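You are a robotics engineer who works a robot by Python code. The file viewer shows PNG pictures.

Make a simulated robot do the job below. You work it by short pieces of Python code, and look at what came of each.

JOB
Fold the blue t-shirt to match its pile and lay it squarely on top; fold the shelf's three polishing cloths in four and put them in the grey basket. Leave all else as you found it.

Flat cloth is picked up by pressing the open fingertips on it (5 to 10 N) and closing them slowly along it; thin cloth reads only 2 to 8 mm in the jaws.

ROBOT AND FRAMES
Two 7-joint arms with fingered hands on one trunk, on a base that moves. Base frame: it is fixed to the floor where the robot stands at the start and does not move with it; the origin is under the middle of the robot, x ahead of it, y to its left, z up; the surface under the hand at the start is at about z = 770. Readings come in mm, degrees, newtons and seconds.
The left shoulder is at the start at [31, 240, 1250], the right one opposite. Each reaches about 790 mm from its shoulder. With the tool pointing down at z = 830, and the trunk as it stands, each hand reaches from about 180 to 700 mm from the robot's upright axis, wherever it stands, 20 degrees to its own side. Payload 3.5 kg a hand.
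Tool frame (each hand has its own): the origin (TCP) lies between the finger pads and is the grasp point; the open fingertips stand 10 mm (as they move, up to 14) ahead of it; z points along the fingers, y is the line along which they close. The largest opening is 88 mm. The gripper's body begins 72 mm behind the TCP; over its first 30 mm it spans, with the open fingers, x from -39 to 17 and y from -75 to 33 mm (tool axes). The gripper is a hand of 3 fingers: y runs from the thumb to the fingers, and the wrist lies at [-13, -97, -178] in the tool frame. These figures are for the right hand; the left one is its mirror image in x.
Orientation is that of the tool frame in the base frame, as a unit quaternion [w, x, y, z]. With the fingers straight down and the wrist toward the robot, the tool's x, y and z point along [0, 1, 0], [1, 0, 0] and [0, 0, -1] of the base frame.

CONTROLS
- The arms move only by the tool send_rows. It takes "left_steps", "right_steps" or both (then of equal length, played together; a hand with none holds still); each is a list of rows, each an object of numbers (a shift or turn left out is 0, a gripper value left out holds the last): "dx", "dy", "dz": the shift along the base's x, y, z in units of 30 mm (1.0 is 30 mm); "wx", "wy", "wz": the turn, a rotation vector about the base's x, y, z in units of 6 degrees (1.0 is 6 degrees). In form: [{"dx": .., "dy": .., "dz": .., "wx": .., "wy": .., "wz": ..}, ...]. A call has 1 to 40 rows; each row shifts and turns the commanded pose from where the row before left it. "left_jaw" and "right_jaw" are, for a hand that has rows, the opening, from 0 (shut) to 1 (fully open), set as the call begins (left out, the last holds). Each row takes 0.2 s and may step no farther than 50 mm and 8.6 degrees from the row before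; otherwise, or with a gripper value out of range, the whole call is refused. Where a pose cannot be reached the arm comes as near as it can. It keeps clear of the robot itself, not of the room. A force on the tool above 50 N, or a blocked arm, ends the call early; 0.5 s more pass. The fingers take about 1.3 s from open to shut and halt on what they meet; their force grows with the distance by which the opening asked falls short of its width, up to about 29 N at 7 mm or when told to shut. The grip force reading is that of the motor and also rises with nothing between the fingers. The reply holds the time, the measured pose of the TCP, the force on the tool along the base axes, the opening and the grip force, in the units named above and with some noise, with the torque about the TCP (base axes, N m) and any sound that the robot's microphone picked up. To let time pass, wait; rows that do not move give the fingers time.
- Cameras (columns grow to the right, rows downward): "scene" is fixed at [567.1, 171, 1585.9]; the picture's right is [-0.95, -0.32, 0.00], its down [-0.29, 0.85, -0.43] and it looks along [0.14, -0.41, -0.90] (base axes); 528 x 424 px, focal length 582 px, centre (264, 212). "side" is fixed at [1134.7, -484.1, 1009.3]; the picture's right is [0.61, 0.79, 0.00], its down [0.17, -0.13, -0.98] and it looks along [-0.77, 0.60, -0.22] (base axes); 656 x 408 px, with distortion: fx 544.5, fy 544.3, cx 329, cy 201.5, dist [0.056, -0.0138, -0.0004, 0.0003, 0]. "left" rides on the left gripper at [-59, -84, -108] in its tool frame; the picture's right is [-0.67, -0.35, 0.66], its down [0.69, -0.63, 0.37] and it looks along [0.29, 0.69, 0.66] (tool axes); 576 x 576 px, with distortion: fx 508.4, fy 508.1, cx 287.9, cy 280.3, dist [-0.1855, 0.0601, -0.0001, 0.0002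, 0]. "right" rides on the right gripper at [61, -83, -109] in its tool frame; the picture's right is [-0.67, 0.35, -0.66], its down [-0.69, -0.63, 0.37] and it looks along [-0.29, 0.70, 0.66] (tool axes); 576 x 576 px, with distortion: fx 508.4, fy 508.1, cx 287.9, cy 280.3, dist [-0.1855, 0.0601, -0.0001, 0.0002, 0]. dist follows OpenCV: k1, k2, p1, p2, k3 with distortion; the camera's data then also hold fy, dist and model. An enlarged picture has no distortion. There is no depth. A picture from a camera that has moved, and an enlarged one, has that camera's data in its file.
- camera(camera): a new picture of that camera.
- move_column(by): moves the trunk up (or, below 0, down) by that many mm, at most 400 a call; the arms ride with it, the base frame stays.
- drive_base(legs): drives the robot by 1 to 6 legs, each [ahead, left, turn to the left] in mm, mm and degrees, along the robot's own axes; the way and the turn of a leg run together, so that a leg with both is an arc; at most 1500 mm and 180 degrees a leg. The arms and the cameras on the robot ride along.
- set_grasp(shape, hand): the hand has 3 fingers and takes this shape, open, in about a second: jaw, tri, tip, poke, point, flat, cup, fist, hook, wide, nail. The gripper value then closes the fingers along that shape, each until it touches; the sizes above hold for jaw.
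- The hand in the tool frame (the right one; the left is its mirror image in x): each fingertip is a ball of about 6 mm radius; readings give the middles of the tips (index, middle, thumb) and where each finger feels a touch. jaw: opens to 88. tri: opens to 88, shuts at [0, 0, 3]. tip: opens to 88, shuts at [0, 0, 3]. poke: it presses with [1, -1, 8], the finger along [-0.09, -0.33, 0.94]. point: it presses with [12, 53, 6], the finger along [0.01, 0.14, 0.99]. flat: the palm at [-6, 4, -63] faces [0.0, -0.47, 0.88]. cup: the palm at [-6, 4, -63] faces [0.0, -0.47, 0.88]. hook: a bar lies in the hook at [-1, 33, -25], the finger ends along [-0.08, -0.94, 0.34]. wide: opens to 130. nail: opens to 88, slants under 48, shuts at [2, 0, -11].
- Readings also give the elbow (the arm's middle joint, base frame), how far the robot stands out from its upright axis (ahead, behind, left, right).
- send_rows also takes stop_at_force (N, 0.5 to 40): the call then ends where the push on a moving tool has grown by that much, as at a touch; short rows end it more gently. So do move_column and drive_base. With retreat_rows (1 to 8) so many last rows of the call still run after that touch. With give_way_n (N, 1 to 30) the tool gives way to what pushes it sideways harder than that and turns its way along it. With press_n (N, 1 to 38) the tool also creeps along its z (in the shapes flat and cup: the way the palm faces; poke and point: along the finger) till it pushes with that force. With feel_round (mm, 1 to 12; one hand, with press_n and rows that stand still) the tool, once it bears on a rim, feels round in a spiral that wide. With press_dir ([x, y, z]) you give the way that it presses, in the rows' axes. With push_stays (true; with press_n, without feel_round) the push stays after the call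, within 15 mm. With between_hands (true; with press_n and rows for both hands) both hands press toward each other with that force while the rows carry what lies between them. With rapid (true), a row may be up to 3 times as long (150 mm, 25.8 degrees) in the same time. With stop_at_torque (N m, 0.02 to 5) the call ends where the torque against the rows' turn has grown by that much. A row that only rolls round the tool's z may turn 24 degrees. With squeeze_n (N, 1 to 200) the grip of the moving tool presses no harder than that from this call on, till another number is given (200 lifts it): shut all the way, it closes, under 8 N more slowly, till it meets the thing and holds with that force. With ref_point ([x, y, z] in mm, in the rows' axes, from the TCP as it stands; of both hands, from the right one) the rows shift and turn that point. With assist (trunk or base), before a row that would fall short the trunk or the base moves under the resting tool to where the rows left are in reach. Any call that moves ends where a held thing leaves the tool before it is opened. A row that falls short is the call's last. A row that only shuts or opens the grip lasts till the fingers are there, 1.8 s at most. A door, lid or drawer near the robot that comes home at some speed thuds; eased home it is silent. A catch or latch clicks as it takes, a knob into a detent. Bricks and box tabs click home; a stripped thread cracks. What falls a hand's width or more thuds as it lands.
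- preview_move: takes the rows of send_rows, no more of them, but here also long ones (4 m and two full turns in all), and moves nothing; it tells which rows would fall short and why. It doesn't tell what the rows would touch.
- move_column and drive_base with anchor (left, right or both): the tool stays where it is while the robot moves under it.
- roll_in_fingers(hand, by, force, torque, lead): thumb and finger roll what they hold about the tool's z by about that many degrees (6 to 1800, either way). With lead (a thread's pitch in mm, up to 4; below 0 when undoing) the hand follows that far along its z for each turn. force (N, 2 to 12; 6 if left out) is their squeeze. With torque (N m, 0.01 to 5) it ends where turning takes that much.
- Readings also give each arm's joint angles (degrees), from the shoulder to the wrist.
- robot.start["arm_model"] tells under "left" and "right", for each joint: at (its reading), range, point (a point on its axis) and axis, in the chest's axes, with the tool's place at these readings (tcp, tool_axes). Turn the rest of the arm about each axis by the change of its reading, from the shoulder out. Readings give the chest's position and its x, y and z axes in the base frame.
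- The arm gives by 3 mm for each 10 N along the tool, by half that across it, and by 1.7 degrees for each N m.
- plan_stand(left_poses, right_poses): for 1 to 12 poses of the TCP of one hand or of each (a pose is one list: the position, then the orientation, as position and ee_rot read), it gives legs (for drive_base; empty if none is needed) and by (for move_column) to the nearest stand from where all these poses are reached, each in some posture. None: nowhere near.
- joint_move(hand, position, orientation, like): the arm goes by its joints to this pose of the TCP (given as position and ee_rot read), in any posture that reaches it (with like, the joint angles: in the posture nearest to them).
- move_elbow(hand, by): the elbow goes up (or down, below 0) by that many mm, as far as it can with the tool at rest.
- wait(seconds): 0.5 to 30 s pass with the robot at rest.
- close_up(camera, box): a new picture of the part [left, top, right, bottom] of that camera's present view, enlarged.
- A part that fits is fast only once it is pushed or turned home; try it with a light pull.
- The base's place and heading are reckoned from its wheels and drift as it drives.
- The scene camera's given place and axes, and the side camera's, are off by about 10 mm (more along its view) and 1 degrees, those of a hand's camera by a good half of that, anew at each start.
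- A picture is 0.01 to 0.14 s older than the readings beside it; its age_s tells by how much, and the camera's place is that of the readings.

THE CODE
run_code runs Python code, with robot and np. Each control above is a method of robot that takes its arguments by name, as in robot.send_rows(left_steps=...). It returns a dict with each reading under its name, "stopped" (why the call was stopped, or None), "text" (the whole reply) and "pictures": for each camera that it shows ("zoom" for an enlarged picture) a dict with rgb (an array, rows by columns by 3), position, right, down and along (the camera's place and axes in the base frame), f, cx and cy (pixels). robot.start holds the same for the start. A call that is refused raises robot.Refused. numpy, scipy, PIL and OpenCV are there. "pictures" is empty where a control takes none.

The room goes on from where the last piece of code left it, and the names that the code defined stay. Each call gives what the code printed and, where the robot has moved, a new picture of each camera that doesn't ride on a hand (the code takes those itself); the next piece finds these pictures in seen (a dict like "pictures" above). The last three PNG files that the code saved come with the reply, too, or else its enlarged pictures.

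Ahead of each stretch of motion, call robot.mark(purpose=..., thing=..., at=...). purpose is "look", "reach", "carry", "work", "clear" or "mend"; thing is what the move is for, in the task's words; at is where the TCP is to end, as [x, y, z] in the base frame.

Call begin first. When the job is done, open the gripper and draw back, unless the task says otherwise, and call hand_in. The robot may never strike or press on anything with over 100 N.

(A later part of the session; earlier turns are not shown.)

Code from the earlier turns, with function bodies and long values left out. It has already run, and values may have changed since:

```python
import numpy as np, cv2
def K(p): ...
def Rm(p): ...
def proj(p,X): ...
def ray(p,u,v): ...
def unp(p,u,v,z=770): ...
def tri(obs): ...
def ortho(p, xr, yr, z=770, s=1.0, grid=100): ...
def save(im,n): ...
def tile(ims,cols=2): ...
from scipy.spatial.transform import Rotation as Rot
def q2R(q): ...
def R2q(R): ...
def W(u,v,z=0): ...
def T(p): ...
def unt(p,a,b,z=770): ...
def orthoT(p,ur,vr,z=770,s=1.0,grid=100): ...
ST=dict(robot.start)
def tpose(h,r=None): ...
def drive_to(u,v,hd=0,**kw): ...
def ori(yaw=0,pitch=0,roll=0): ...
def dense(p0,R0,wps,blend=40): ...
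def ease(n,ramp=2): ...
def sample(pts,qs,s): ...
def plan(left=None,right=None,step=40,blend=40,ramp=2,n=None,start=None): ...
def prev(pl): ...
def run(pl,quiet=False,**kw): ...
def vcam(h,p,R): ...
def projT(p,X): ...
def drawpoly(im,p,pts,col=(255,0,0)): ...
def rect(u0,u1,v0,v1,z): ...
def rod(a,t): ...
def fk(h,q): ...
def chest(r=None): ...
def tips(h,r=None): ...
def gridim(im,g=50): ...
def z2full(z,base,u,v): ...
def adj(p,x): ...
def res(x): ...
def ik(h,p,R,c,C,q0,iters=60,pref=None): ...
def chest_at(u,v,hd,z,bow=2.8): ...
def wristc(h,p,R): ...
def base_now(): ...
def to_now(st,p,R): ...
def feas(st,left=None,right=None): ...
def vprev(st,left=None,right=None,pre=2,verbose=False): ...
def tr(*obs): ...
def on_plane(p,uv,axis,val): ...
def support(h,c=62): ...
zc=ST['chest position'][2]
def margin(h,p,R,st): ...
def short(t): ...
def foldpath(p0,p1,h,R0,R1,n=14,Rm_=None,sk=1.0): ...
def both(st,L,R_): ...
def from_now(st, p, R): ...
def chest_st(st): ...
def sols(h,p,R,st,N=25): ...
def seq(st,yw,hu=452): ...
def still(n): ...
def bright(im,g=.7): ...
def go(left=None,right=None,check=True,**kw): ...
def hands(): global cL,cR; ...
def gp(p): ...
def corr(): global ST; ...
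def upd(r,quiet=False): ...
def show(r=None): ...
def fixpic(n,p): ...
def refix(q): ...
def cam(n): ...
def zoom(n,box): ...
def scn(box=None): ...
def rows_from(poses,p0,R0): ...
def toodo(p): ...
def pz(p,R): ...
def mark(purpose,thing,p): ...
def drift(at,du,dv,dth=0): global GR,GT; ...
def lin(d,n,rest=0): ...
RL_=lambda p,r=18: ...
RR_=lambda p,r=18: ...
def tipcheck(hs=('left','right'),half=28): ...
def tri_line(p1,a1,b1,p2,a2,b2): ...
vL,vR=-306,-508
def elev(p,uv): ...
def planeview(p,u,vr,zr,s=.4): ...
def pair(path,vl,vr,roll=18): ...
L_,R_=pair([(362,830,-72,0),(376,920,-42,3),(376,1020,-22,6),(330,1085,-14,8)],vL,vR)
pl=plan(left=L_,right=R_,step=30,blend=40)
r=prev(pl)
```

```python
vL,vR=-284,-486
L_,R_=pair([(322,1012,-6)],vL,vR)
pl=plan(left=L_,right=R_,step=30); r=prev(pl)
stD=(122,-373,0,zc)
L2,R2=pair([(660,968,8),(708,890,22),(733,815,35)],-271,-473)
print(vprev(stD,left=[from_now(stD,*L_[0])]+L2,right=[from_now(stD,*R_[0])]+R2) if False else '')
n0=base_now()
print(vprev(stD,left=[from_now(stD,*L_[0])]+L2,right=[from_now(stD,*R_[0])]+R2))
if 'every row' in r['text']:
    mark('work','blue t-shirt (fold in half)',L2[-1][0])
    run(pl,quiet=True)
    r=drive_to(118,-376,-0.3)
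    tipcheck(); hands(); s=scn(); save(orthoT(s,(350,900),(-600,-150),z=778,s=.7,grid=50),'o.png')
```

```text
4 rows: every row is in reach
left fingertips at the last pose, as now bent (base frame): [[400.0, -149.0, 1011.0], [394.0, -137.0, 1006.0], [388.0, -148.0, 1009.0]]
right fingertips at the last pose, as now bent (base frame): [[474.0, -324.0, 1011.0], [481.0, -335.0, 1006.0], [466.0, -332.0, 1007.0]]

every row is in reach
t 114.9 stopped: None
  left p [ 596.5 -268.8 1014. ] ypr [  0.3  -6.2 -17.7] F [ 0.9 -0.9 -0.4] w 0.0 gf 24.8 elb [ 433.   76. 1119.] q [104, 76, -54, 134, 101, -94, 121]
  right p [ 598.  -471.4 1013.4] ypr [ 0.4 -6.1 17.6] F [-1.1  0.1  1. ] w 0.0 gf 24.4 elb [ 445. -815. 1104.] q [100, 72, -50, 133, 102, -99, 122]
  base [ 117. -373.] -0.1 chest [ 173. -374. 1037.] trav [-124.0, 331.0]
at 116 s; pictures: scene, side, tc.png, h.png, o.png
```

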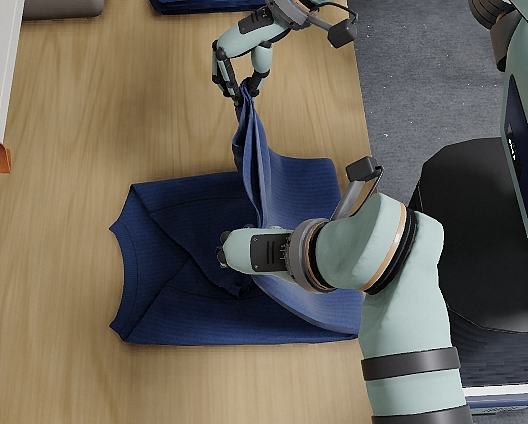

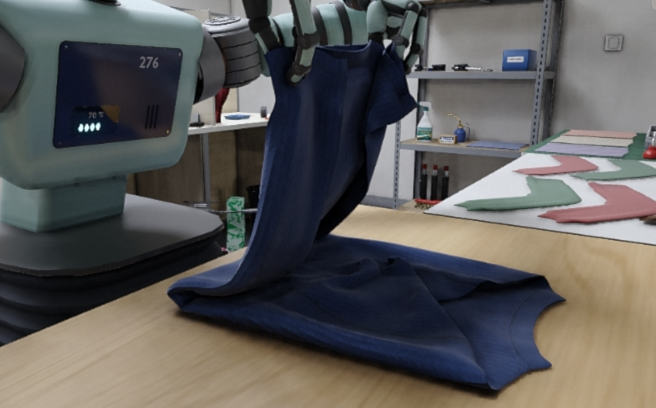

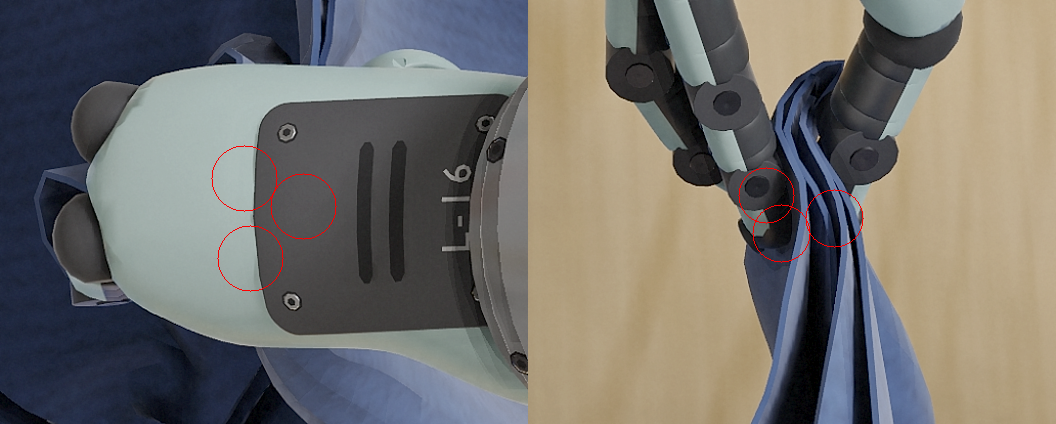

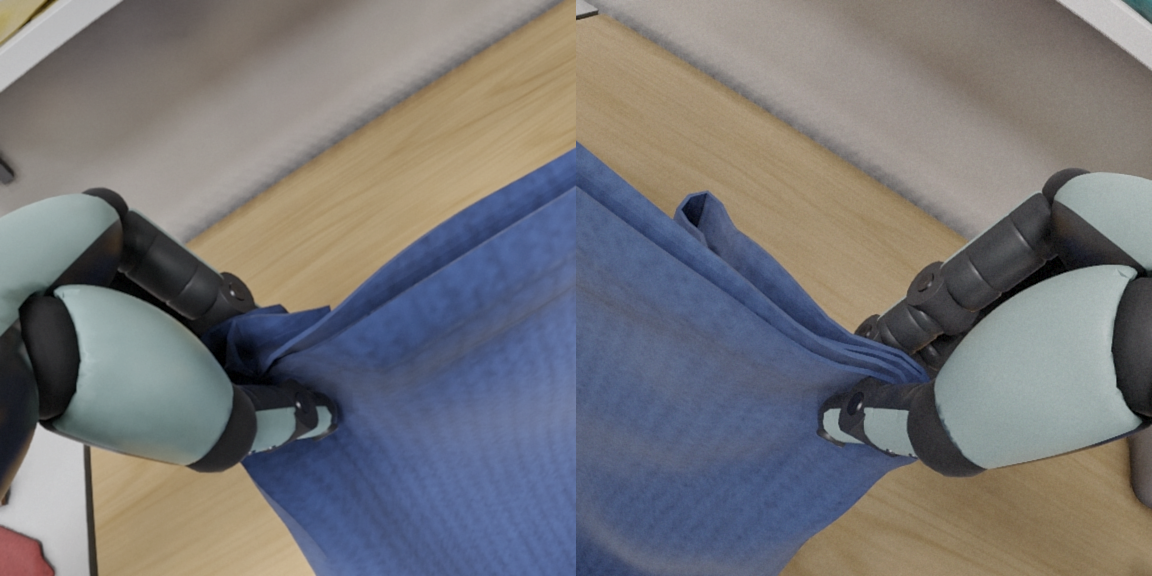

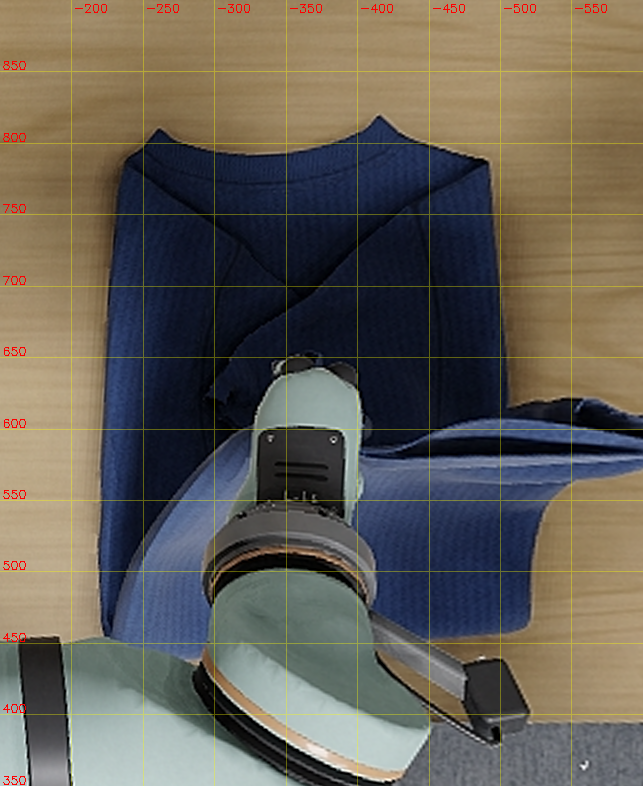

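```python
L2,R2=pair([(668,975,8),(716,895,22),(733,832,34)],-270,-472)
pl=plan(left=L2,right=R2,step=28,blend=40); r=prev(pl)
if 'every row' in r['text']:
    run(pl); hands(); s=scn(); save(orthoT(s,(350,900),(-600,-150),z=785,s=.7,grid=50),'o.png')
    z=zoom('side',[330,190,600,400]); save(bright(z['rgb']),'z.png')
```

```text
11 rows: every row is in reach
left fingertips at the last pose, as now bent (base frame): [[775.0, 24.0, 829.0], [766.0, 35.0, 825.0], [764.0, 25.0, 833.0]]
right fingertips at the last pose, as now bent (base frame): [[849.0, -150.0, 829.0], [852.0, -163.0, 823.0], [841.0, -158.0, 833.0]]
t 119.2 stopped: None
  left p [ 735.4 -269.8  830.1] ypr [ -0.1  33.9 -17.8] F [ 1.2 -1.8 -1. ] w 0.0 gf 24.9 elb [ 515.  -29. 1017.] q [92, 46, -64, 71, 120, -95, 82]
  right p [ 735.4 -471.9  830.1] ypr [ 0.1 33.8 18.3] F [-2.2 -0.3  0.3] w 0.0 gf 25.3 elb [ 514. -714. 1006.] q [90, 44, -60, 70, 118, -98, 83]
  base [ 117. -373.] -0.1 chest [ 176. -374. 1037.] trav [-124.0, 331.0]
at 120 s; pictures: scene, side, h.png, o.png, z.png
```

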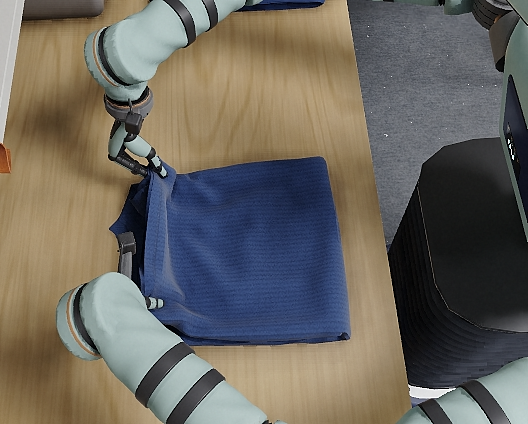

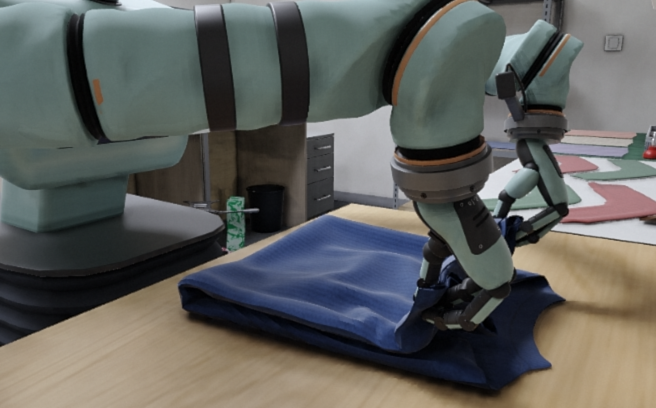

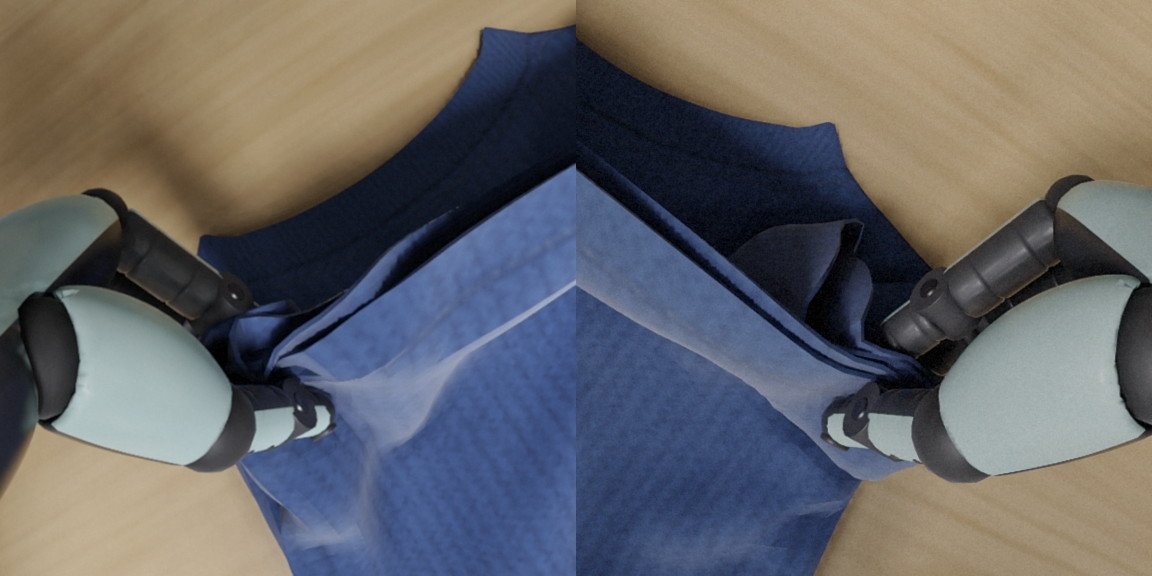

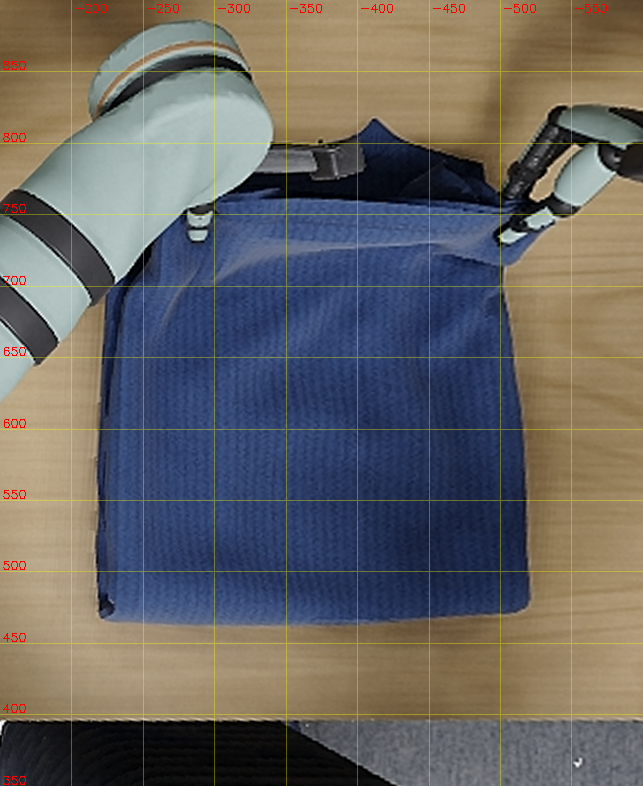

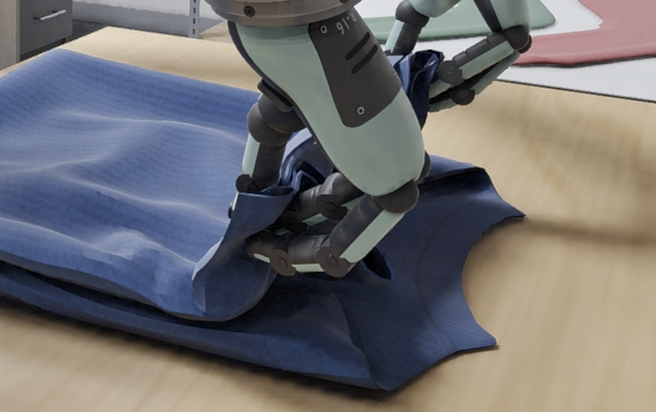

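```python
L2,R2=pair([(741,818,38),(745,804,42)],-268,-470)
pl=plan(left=L2,right=R2,step=12,blend=5)
mark('work','blue t-shirt (fold in half)',L2[-1][0])
run(pl,quiet=True)
pth=[(745,805,42,0),(747,806,42,1),(752,807,42,3),(760,808,41,7),(771,810,39,13),(783,813,35,21),(793,820,28,30),(796,832,20,37),(790,848,12,42),(775,862,5,44),(755,870,0,44)]
L_=[([u,-268+d,z],RL_(p)) for u,z,p,d in pth]; R_=[([u,-470-d,z],RR_(p)) for u,z,p,d in pth]
mark('clear','blue t-shirt',L_[-1][0])
r=go(L_,R_,left_jaw=0.36,right_jaw=0.36,squeeze_n=200)
if r:
    hands(); s=scn(); save(orthoT(s,(350,900),(-600,-150),z=790,s=.7,grid=50),'o.png')
    z=zoom('side',[330,190,600,400]); save(bright(z['rgb']),'z.png')
```

```text
t 125.3 stopped: None
  left p [ 754.3 -224.1  870.3] ypr [ -0.2   0.4 -18.1] F [ 0.9 -1.5 -0.4] w 31.4 gf 0.0 elb [ 462.   58. 1024.] q [84, 64, -59, 100, 84, -70, 85]
  right p [ 754.6 -514.3  870.9] ypr [ 0.   0.3 17.9] F [-2.2  1.   1.7] w 33.9 gf 0.0 elb [ 467. -797. 1011.] q [82, 61, -55, 100, 83, -74, 86]
  base [ 117. -373.] -0.1 chest [ 176. -374. 1037.] trav [-124.0, 331.0]
at 125 s; pictures: scene, side, h.png, o.png, z.png
```

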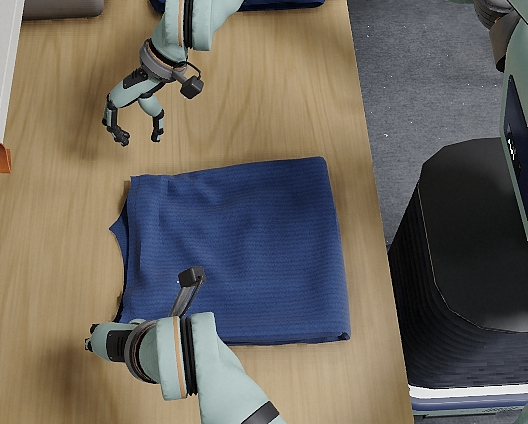

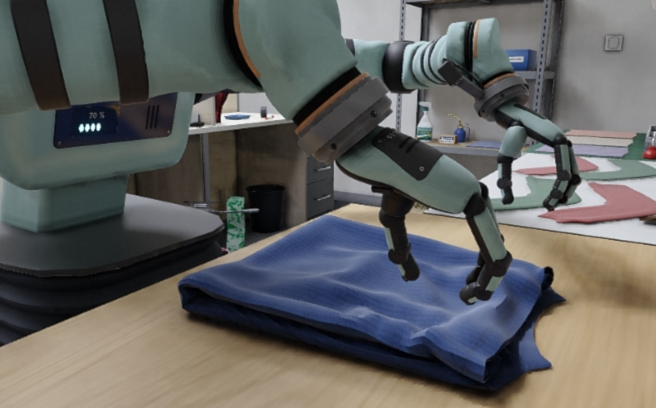

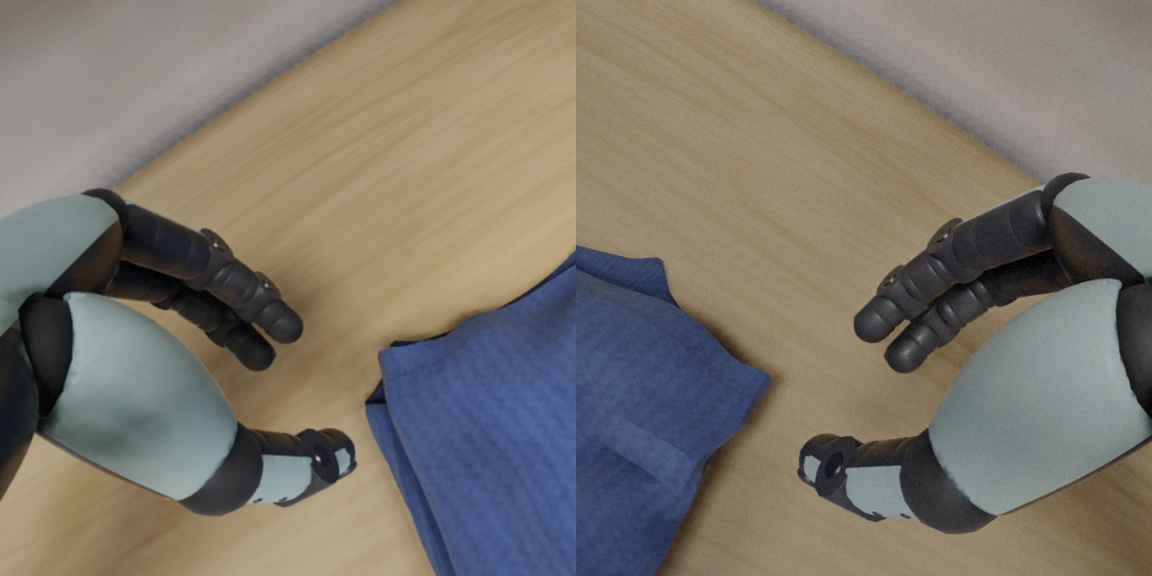

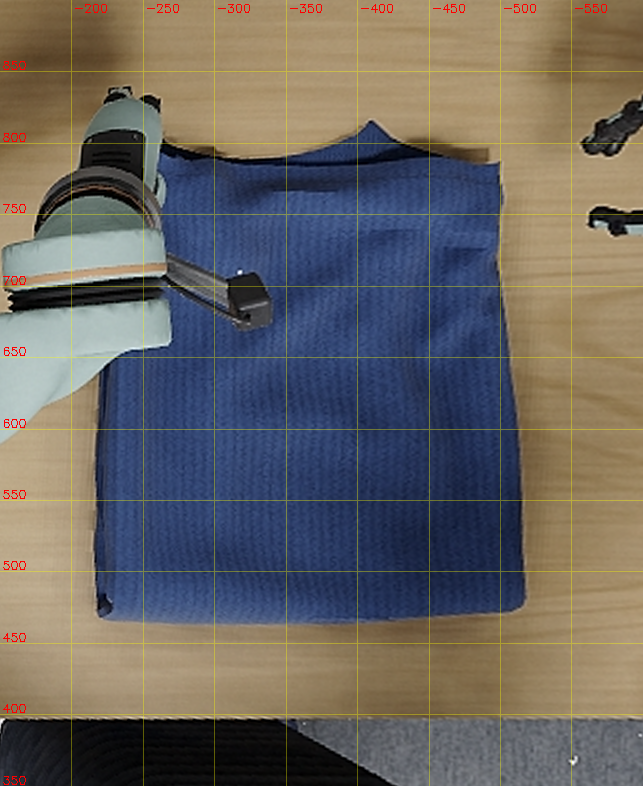

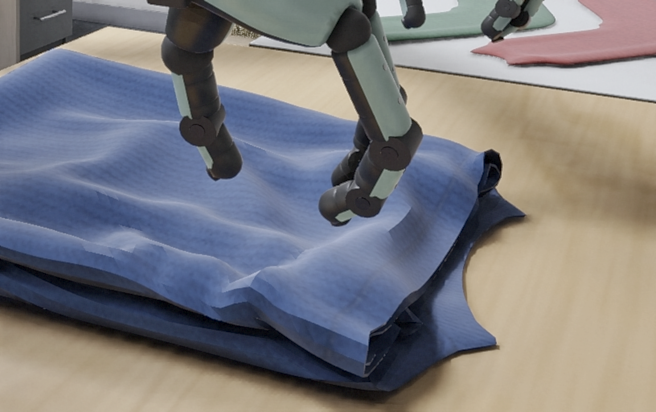

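```python
def rot2(d,a):
    a=np.radians(a); return np.array([d[0]*np.cos(a)-d[1]*np.sin(a),d[0]*np.sin(a)+d[1]*np.cos(a)])
def spin(h,c0,c1,ang,n=18,p=None,R=None):
    if p is None: p,R=tpose(h)
    out=[]
    for s in ease(n,3):
        c=np.array(c0)+(np.array(c1)-np.array(c0))*s; q=c+rot2(np.array(p[:2])-c0,ang*s)
        out.append(([q[0],q[1],p[2]],Rot.from_euler('z',ang*s,degrees=True)*R))
    return out
c0=np.array([627,-366.]); c1=np.array([612,-366.])
aL=np.r_[c0+[105,86],800]; aR=np.r_[c0-[105,86],800]
print(vprev(base_now(),left=[(aL+[0,0,40],ori(-55)),(aL,ori(-60))]+spin('left',c0,c1,90,p=aL-[0,0,10],R=ori(-60)),right=[(aR+[0,0,50],ori(-20)),(aR,ori(-25))]+spin('right',c0,c1,90,p=aR-[0,0,10],R=ori(-25))))
pl=plan(left=[(aL+[3,5,38],ori(-55)),(aL,ori(-60))],right=[(aR+[15,-3,50],ori(-20)),(aR,ori(-25))],step=38,blend=25); r=prev(pl)
if 'every row' in r['text']:
    mark('reach','blue t-shirt (folded)',aL)
    run(pl,quiet=True,left_jaw=0.45,right_jaw=0.45)
    r=upd(robot.send_rows(left_steps=still(7),right_steps=still(7),press_n=6))
```

```text
left hand would fall short: row 18, 19, 20 (row 18: joint 7 at its end (1 is at the shoulder); short by 12.0 mm and 4.0 degrees; another posture of the arm reaches the last pose; with assist the robot looks for a place from which the rows are in reach) right hand would fall short: row 2, 3, 4, 5 (row 2: joint 7 at its end (1 is at the shoulder); short by 45.0 mm and 4.0 degrees; another posture of the arm reaches the last pose; with assist the robot looks for a place from which the rows are in reach)
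12 rows: right hand would fall short: row 10, 11, 12 (row 10: joint 7 at its end (1 is at the shoulder); short by 11.0 mm and 1.0 degrees; another posture of the arm reaches the last pose; with assist the robot looks for a place from which the rows are in reach)
left fingertips at the last pose, as now bent (base frame): [[787.0, 3.0, 797.0], [796.0, 14.0, 796.0], [755.0, 34.0, 797.0]]
right fingertips at the last pose, as now bent (base frame): [[669.0, -215.0, 796.0], [668.0, -230.0, 796.0], [623.0, -219.0, 797.0]]
at 125 s; pictures: scene, side
```

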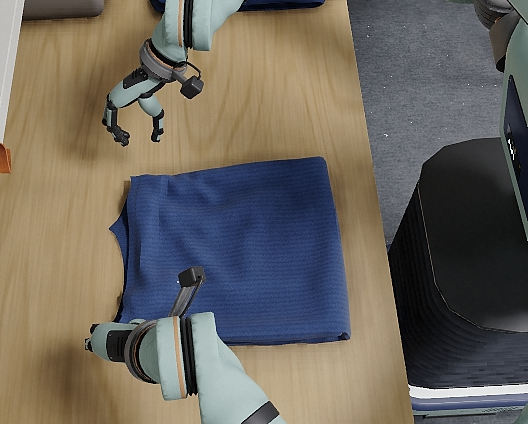

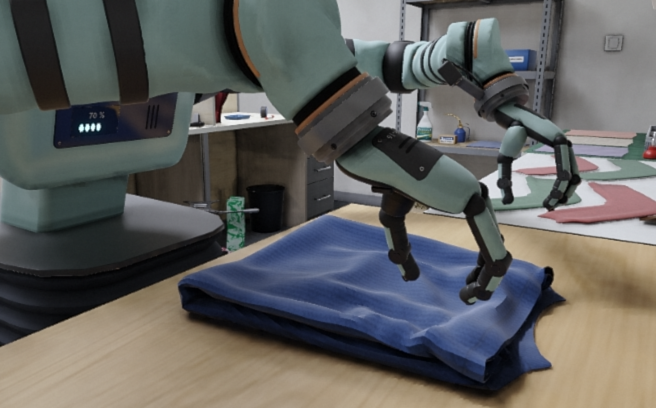

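```python
for yl,yr in ((-75,-5),(-85,0),(-90,0),(-95,8)):
    print(yl,yr,vprev(base_now(),left=[(aL+[0,0,40],ori(yl)),(aL,ori(yl))]+spin('left',c0,c1,90,p=aL-[0,0,10],R=ori(yl)),right=[(aR+[0,0,50],ori(yr)),(aR,ori(yr))]+spin('right',c0,c1,90,p=aR-[0,0,10],R=ori(yr))))
```

```text
-75 -5 every row is in reach
-85 0 every row is in reach
-90 0 every row is in reach
-95 8 every row is in reach
at 125 s; pictures: scene, side
```

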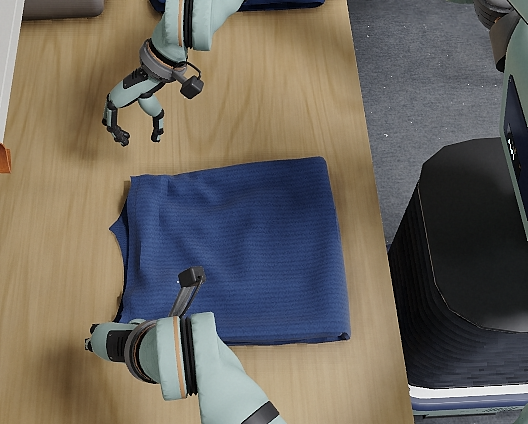

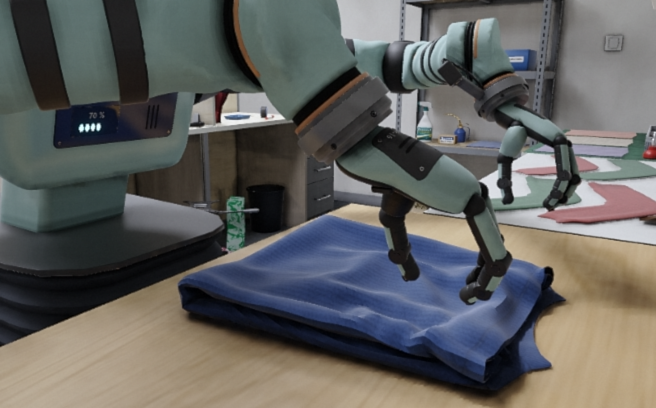

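```python
aL=np.r_[c0+[105,72],799]; aR=np.r_[c0-[105,90],799]
pl=plan(left=[(aL+[3,8,36],ori(-70)),(aL,ori(-78))],right=[(aR+[15,-3,50],ori(-3)),(aR,ori(-5))],step=40,blend=25); r=prev(pl)
if 'every row' in r['text']:
    mark('reach','blue t-shirt (folded)',aL)
    run(pl,quiet=True,left_jaw=0.45,right_jaw=0.45)
    r=upd(robot.send_rows(left_steps=still(8),right_steps=still(8),press_n=6))
    if ST['left_wrist_force'][2]>3 and ST['right_wrist_force'][2]>4:
        L_=spin('left',c0,c1,90); R_=spin('right',c0,c1,90)
        mark('work','blue t-shirt (turn the packet)',L_[-1][0])
        go(L_,R_,press_n=5)
    s=scn(); save(orthoT(s,(350,900),(-650,-100),z=790,s=.7,grid=50),'o.png')
```

```text
14 rows: every row is in reach
left fingertips at the last pose, as now bent (base frame): [[787.0, -13.0, 796.0], [799.0, -6.0, 795.0], [766.0, 26.0, 796.0]]
right fingertips at the last pose, as now bent (base frame): [[668.0, -212.0, 795.0], [672.0, -226.0, 795.0], [627.0, -231.0, 796.0]]
t 131.3 stopped: None
  left p [ 732.3 -294.5  787.3] ypr [-77.7  -0.1  -0.1] F [-0.2  2.5  4.8] w 39.1 gf 0.1 elb [498. -16. 957.] q [79, 44, -53, 77, 115, -75, -17]
  right p [ 522.3 -456.1  792.2] ypr [-5.1 -0.1  0.2] F [0.  1.6 1.7] w 40.0 gf 0.0 elb [ 509. -731. 1019.] q [94, 49, -85, 142, 86, -125, 162]
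  base [ 117. -373.] -0.1 chest [ 175. -374. 1037.] trav [-124.0, 331.0]
at 131 s; pictures: scene, side, o.png
```

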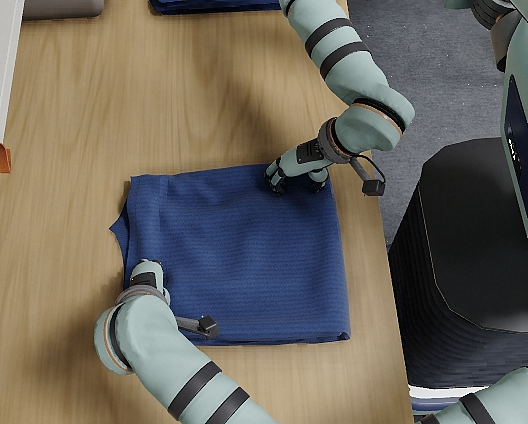

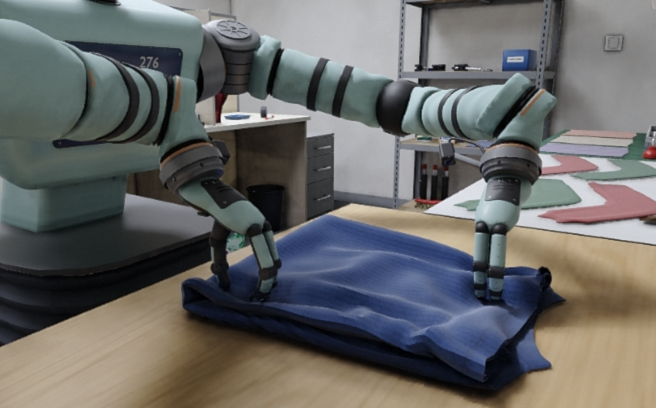

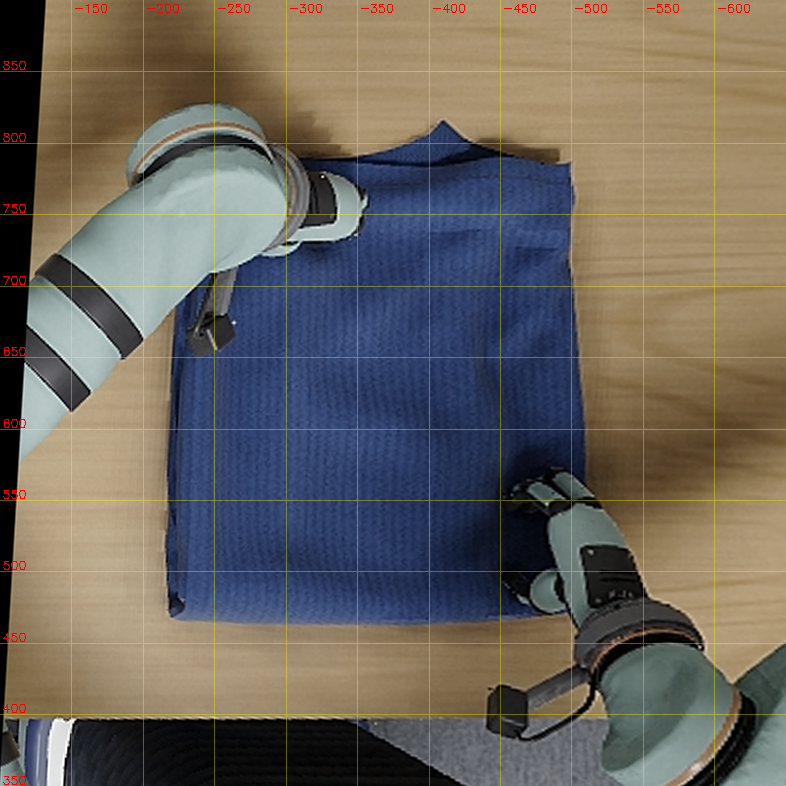

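```python
r=upd(robot.send_rows(left_steps=still(4),right_steps=lin([0,0,-4],2,2),press_n=6))
if ST['right_wrist_force'][2]>3.5:
    L_=spin('left',c0,c1,90); R_=spin('right',c0,c1,90)
    mark('work','blue t-shirt (turn the packet)',L_[-1][0])
    go(L_,R_,press_n=6)
s=scn(); save(orthoT(s,(350,900),(-650,-100),z=790,s=.7,grid=50),'o.png')
```

```text
t 132.7 stopped: None
  left p [ 732.3 -294.2  786.9] ypr [-77.7  -0.1  -0.1] F [-0.5  1.6  5.7] w 39.8 gf 0.1 elb [498. -17. 957.] q [79, 44, -53, 76, 115, -75, -17]
  right p [ 522.3 -455.8  789. ] ypr [-5.1 -0.1  0.1] F [0.5 1.1 5.7] w 37.7 gf 0.0 elb [ 508. -730. 1016.] q [93, 48, -85, 141, 86, -125, 162]
  base [ 117. -373.] -0.1 chest [ 174. -374. 1037.] trav [-124.0, 331.0]
t 136.8 stopped: None
  left p [ 540.9 -260.7  786.2] ypr [11.8 -0.1  0.2] F [4.6 0.1 5.2] w 40.5 gf 0.0 elb [483.  15. 963.] q [78, 52, -72, 140, 90, -137, 162]
  right p [ 701.6 -470.9  788.6] ypr [85.  -0.1  0.2] F [-3.8  0.9  6.2] w 39.3 gf 0.0 elb [ 491. -760. 1000.] q [86, 53, -69, 83, 128, -66, -28]
  base [ 117. -373.] -0.1 chest [ 174. -374. 1037.] trav [-124.0, 331.0]
at 137 s; pictures: scene, side, o.png
```

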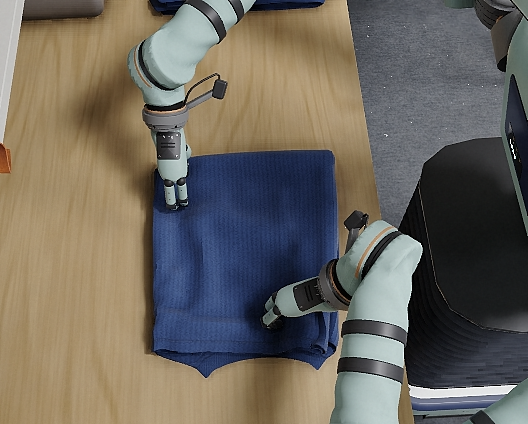

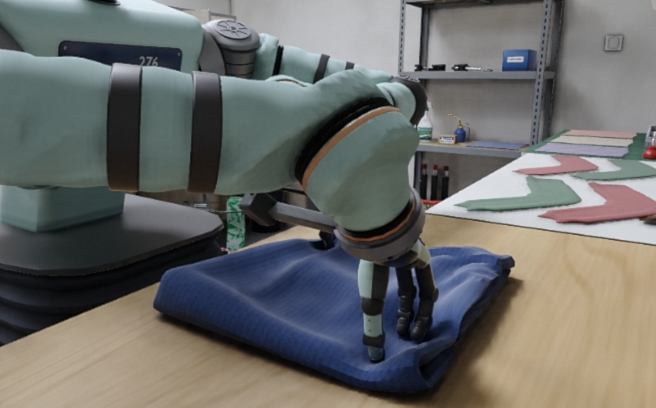

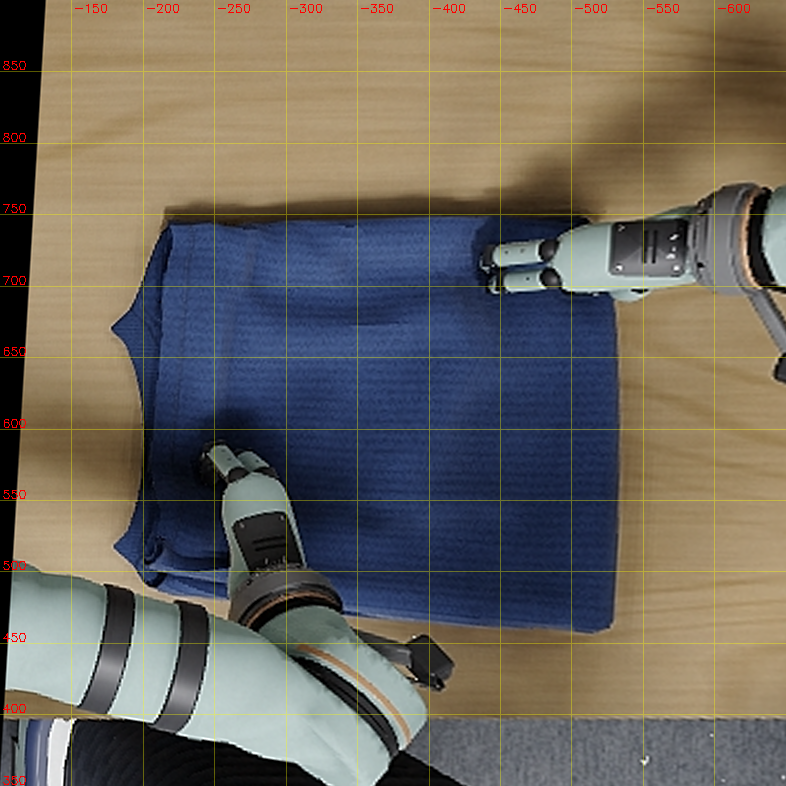

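```python
c0=np.array([610,-368.]); c1=np.array([628,-372.])
aL=np.r_[c0+[80,100],794]; aR=np.r_[c0+[-82,-108],794]
pL,RL=tpose('left'); pR,RR=tpose('right')
print(vprev(base_now(),left=[(pL+[15,0,45],ori(5)),(aL+[0,0,40],ori(-80)),(aL,ori(-82))]+spin('left',c0,c1,90,p=aL-[0,0,7],R=ori(-82)),right=[(pR+[-10,0,45],ori(80)),(aR+[0,0,40],ori(-2)),(aR,ori(-3))]+spin('right',c0,c1,90,p=aR-[0,0,6],R=ori(-3))))
pl=plan(left=[(pL+[8,0,45],ori(6)),(aL+[-5,0,42],ori(-78)),(aL,ori(-82))],right=[(pR+[-5,0,45],ori(80)),(aR+[8,0,42],ori(1)),(aR,ori(-3))],step=42,blend=20); r=prev(pl)
if 'every row' in r['text']:
    mark('reach','blue t-shirt (folded)',aL)
    run(pl,quiet=True)
    r=upd(robot.send_rows(left_steps=lin([0,0,-3],2,4),right_steps=lin([0,0,-4],2,4),press_n=6))
    if ST['right_wrist_force'][2]>4 and ST['left_wrist_force'][2]>3:
        L_=spin('left',c0,c1,90); R_=spin('right',c0,c1,90)
        mark('work','blue t-shirt (turn the packet)',L_[-1][0])
        go(L_,R_,press_n=6,push_stays=True)
    s=scn(); save(orthoT(s,(350,900),(-650,-100),z=790,s=.7,grid=50),'o.png')
```

```text
every row is in reach
16 rows: every row is in reach
left fingertips at the last pose, as now bent (base frame): [[738.0, -11.0, 788.0], [750.0, -4.0, 787.0], [715.0, 37.0, 789.0]]
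right fingertips at the last pose, as now bent (base frame): [[683.0, -227.0, 789.0], [689.0, -239.0, 789.0], [636.0, -249.0, 790.0]]
t 142.1 stopped: None
  left p [ 688.9 -268.2  786.9] ypr [-81.7  -0.3  -0.1] F [0.8 0.  4.5] w 40.0 gf 0.0 elb [468.  13. 920.] q [68, 47, -40, 89, 113, -85, -13]
  right p [ 528.2 -475.4  787.7] ypr [-2.9  0.1 -0.1] F [0.3 0.1 4.3] w 39.8 gf 0.0 elb [ 502. -748. 1053.] q [100, 54, -93, 143, 78, -111, 155]
  base [ 117. -373.] -0.1 chest [ 174. -374. 1036.] trav [-124.0, 331.0]
t 146.3 stopped: None
  left p [ 529.2 -292.6  786.8] ypr [ 8.1 -0.4  0.1] F [2.7 0.5 5.9] w 37.7 gf 0.1 elb [488. -16. 928.] q [74, 43, -68, 139, 95, -150, 167]
  right p [ 734.4 -454.   787.8] ypr [86.7  0.2  0. ] F [-4.2  1.   6.8] w 25.1 gf 1.0 elb [ 512. -722. 1013.] q [92, 47, -76, 70, 136, -66, -37]
  base [ 117. -373.] -0.1 chest [ 174. -374. 1036.] trav [-124.0, 331.0]
at 146 s; pictures: scene, side, o.png
```

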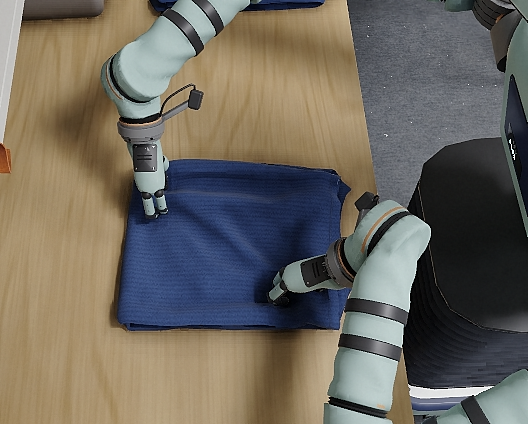

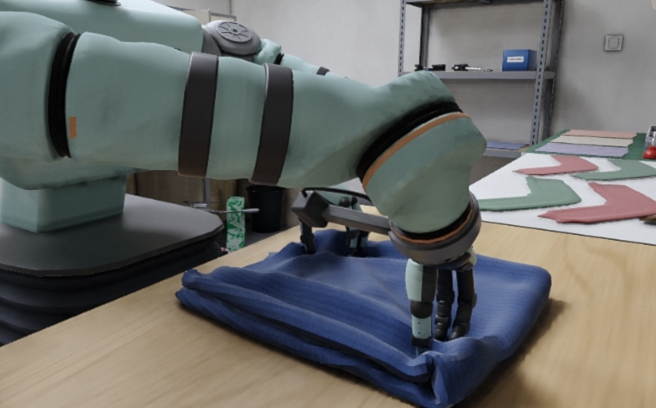

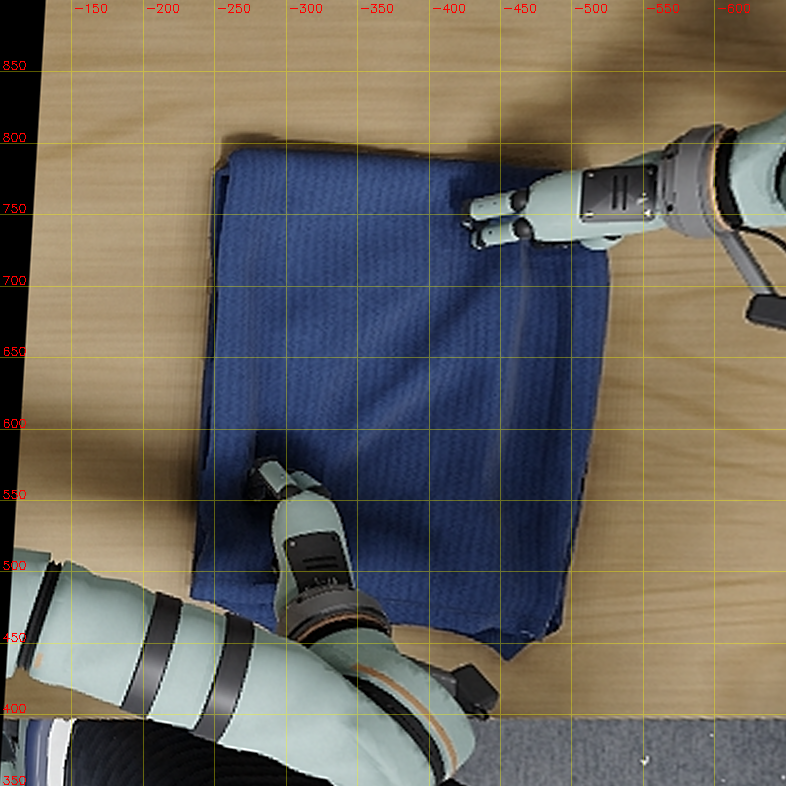

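```python
pL,RL=tpose('left'); pR,RR=tpose('right'); c=np.array([630,-375.])
L_=[(p,RL) for p,_ in spin('left',c,c+[2,0],5.5,n=3)]; R_=spin('right',c,c+[2,0],5.5,n=3)
mark('work','blue t-shirt (slide collar end over the edge)',pL-[108,0,0])
r=go(L_,R_,press_n=5.5,push_stays=True,quiet=True)
b=base_now(); r=drive_to(b[0]-106,b[1],b[2])
s=scn(); save(orthoT(s,(280,830),(-650,-100),z=785,s=.7,grid=50),'o.png'); hands()
```

```text
t 149.2 stopped: None
  left p [ 416.1 -302.1  786.4] ypr [ 8.2 -0.2  0.1] F [ 0.8 -1.8  6. ] w 38.4 gf 0.0 elb [389. -28. 935.] q [77, 42, -70, 139, 98, -150, 171]
  right p [ 637.5 -442.4  787.4] ypr [92.4  0.1 -0.2] F [-2.9  1.6  5.5] w 25.6 gf 0.2 elb [ 414. -697. 1006.] q [93, 42, -74, 62, 140, -73, -43]
  base [  12. -373.] -0.2 chest [  67. -374. 1036.] trav [-123.0, 331.0]
at 150 s; pictures: scene, side, o.png, h.png
```

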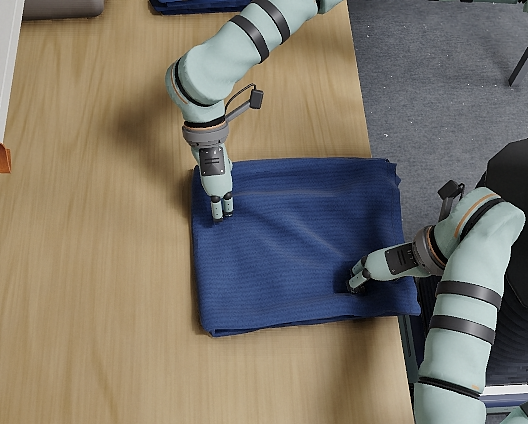

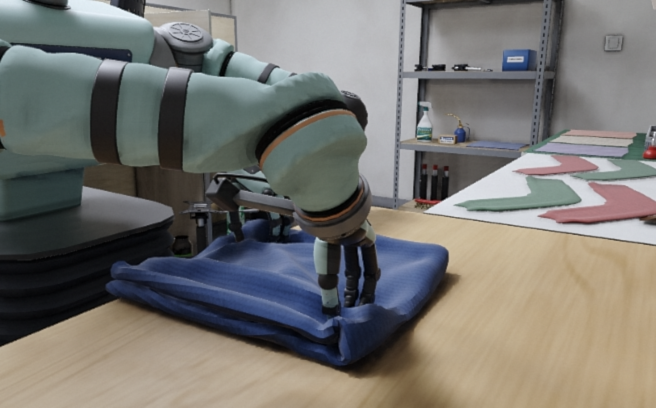

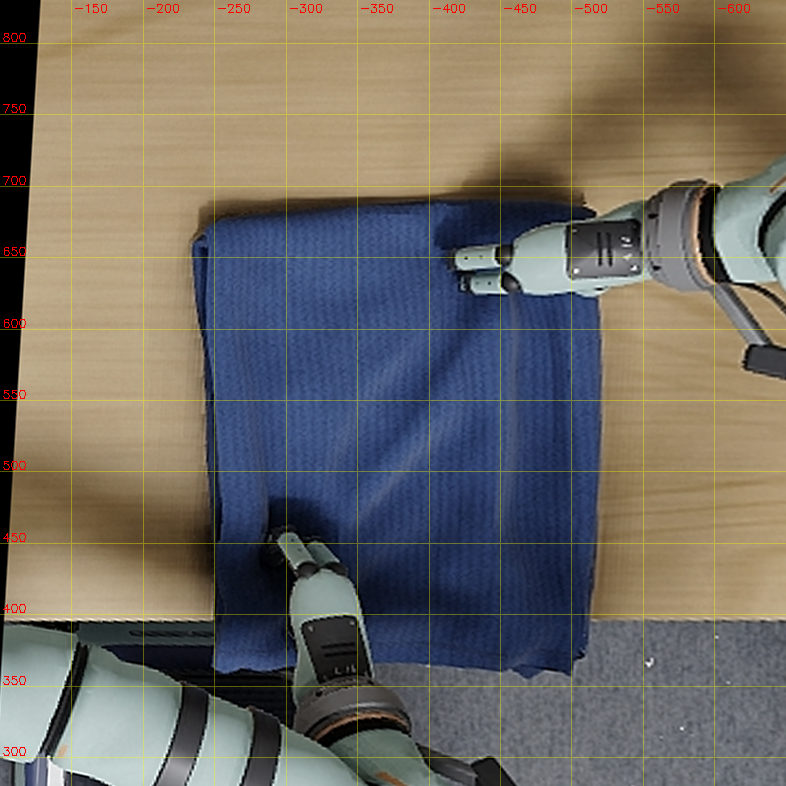

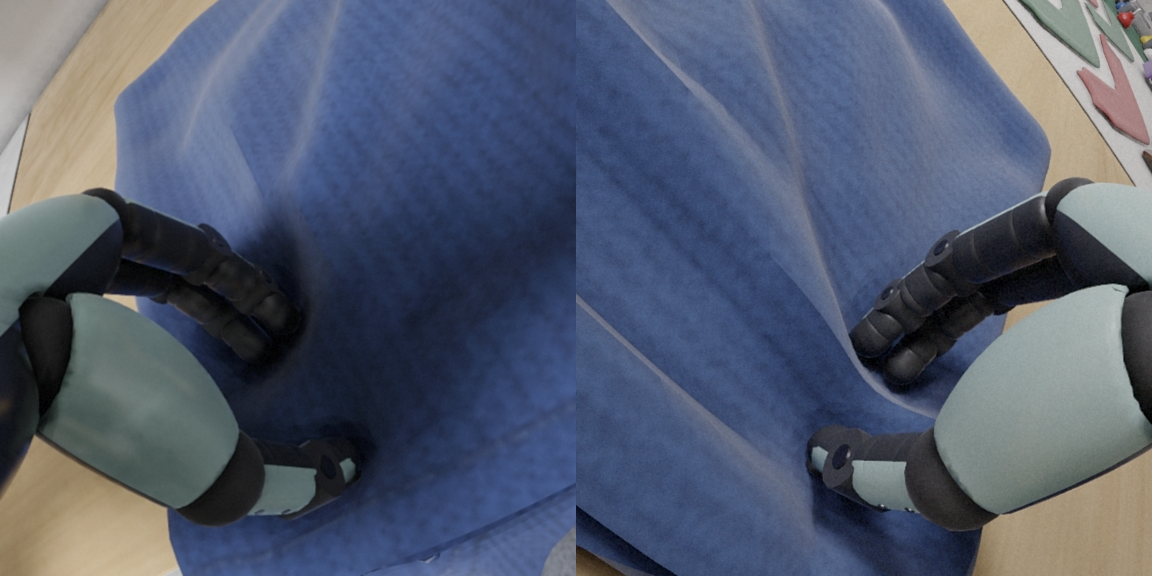

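```python
stE=(-160,-381,0,ST['chest position'][2]); vL,vR=-279,-484
pL,RL=tpose('left'); pR,RR=tpose('right')
pl=plan(left=[(pL+[6,0,32],ori(3)),to_now(stE,[345,vL,852],RL_(-32))],right=[(pR+[0,0,45],ori(86)),to_now(stE,[345,vR,852],RR_(-32))],step=42,blend=20); r=prev(pl)
if 'every row' in r['text']:
    mark('reach','blue t-shirt (collar end)',[380,vL,770])
    run(pl,quiet=True,right_jaw=0.5,left_jaw=0.5)
    drive_to(*stE[:3])
    pl=plan(left=[([300,vL,830],RL_(-55)),([295,vL,785],RL_(-78))],right=[([300,vR,830],RR_(-55)),([295,vR,785],RR_(-78))],step=40,blend=25); r=prev(pl)
    if 'every row' in r['text']:
        run(pl,left_jaw=0.9,right_jaw=0.9)
        hands(); tipcheck(); s=scn()
        save(np.vstack([np.hstack([planeview(cL,375,(-450,-170),(700,830)),planeview(cR,375,(-600,-320),(700,830))]),cv2.resize(orthoT(s,(320,450),(-560,-200),z=775,s=.4,grid=50),(1400,505))]),'o.png')
```

```text
15 rows: every row is in reach
left fingertips at the last pose, as now bent (base frame): [[595.0, -53.0, 864.0], [593.0, -41.0, 860.0], [554.0, -66.0, 835.0]]
right fingertips at the last pose, as now bent (base frame): [[664.0, -235.0, 860.0], [672.0, -246.0, 855.0], [636.0, -251.0, 839.0]]
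t 155.8 stopped: None
  left p [ 345.2 -278.7  851.3] ypr [  0.1 -31.8 -18.2] F [-1.3 -1.7 -1.6] w 44.1 gf 0.1 elb [131.  71. 919.] q [57, 60, -55, 141, 25, -90, 120]
  right p [ 345.5 -483.4  850.7] ypr [ -0.2 -32.   18.1] F [-0.7  1.7  1.6] w 42.8 gf 0.1 elb [ 129. -833.  917.] q [56, 60, -54, 141, 24, -90, 120]
  base [-164. -383.] 0.1 chest [-104. -380. 1036.] trav [-123.0, 332.0]
9 rows: every row is in reach
left fingertips at the last pose, as now bent (base frame): [[378.0, -152.0, 812.0], [377.0, -138.0, 812.0], [366.0, -152.0, 757.0]]
right fingertips at the last pose, as now bent (base frame): [[454.0, -330.0, 812.0], [463.0, -341.0, 810.0], [445.0, -339.0, 757.0]]
t 158.2 stopped: None
  left p [ 293.8 -279.4  785.3] ypr [ -1.  -77.9 -17.4] F [-3.  -1.4 -0.1] w 79.8 gf 0.0 elb [ 62.  54. 828.] q [38, 50, -77, 119, -64, -92, 146]
  right p [ 294.2 -483.7  785.5] ypr [ -0.1 -78.   18.3] F [0.2 3.2 0.3] w 79.1 gf 0.1 elb [  60. -815.  827.] q [38, 50, -77, 119, -64, -91, 146]
  base [-164. -383.] 0.1 chest [-104. -380. 1036.] trav [-123.0, 332.0]
at 158 s; pictures: scene, side, h.png, tc.png, o.png
```

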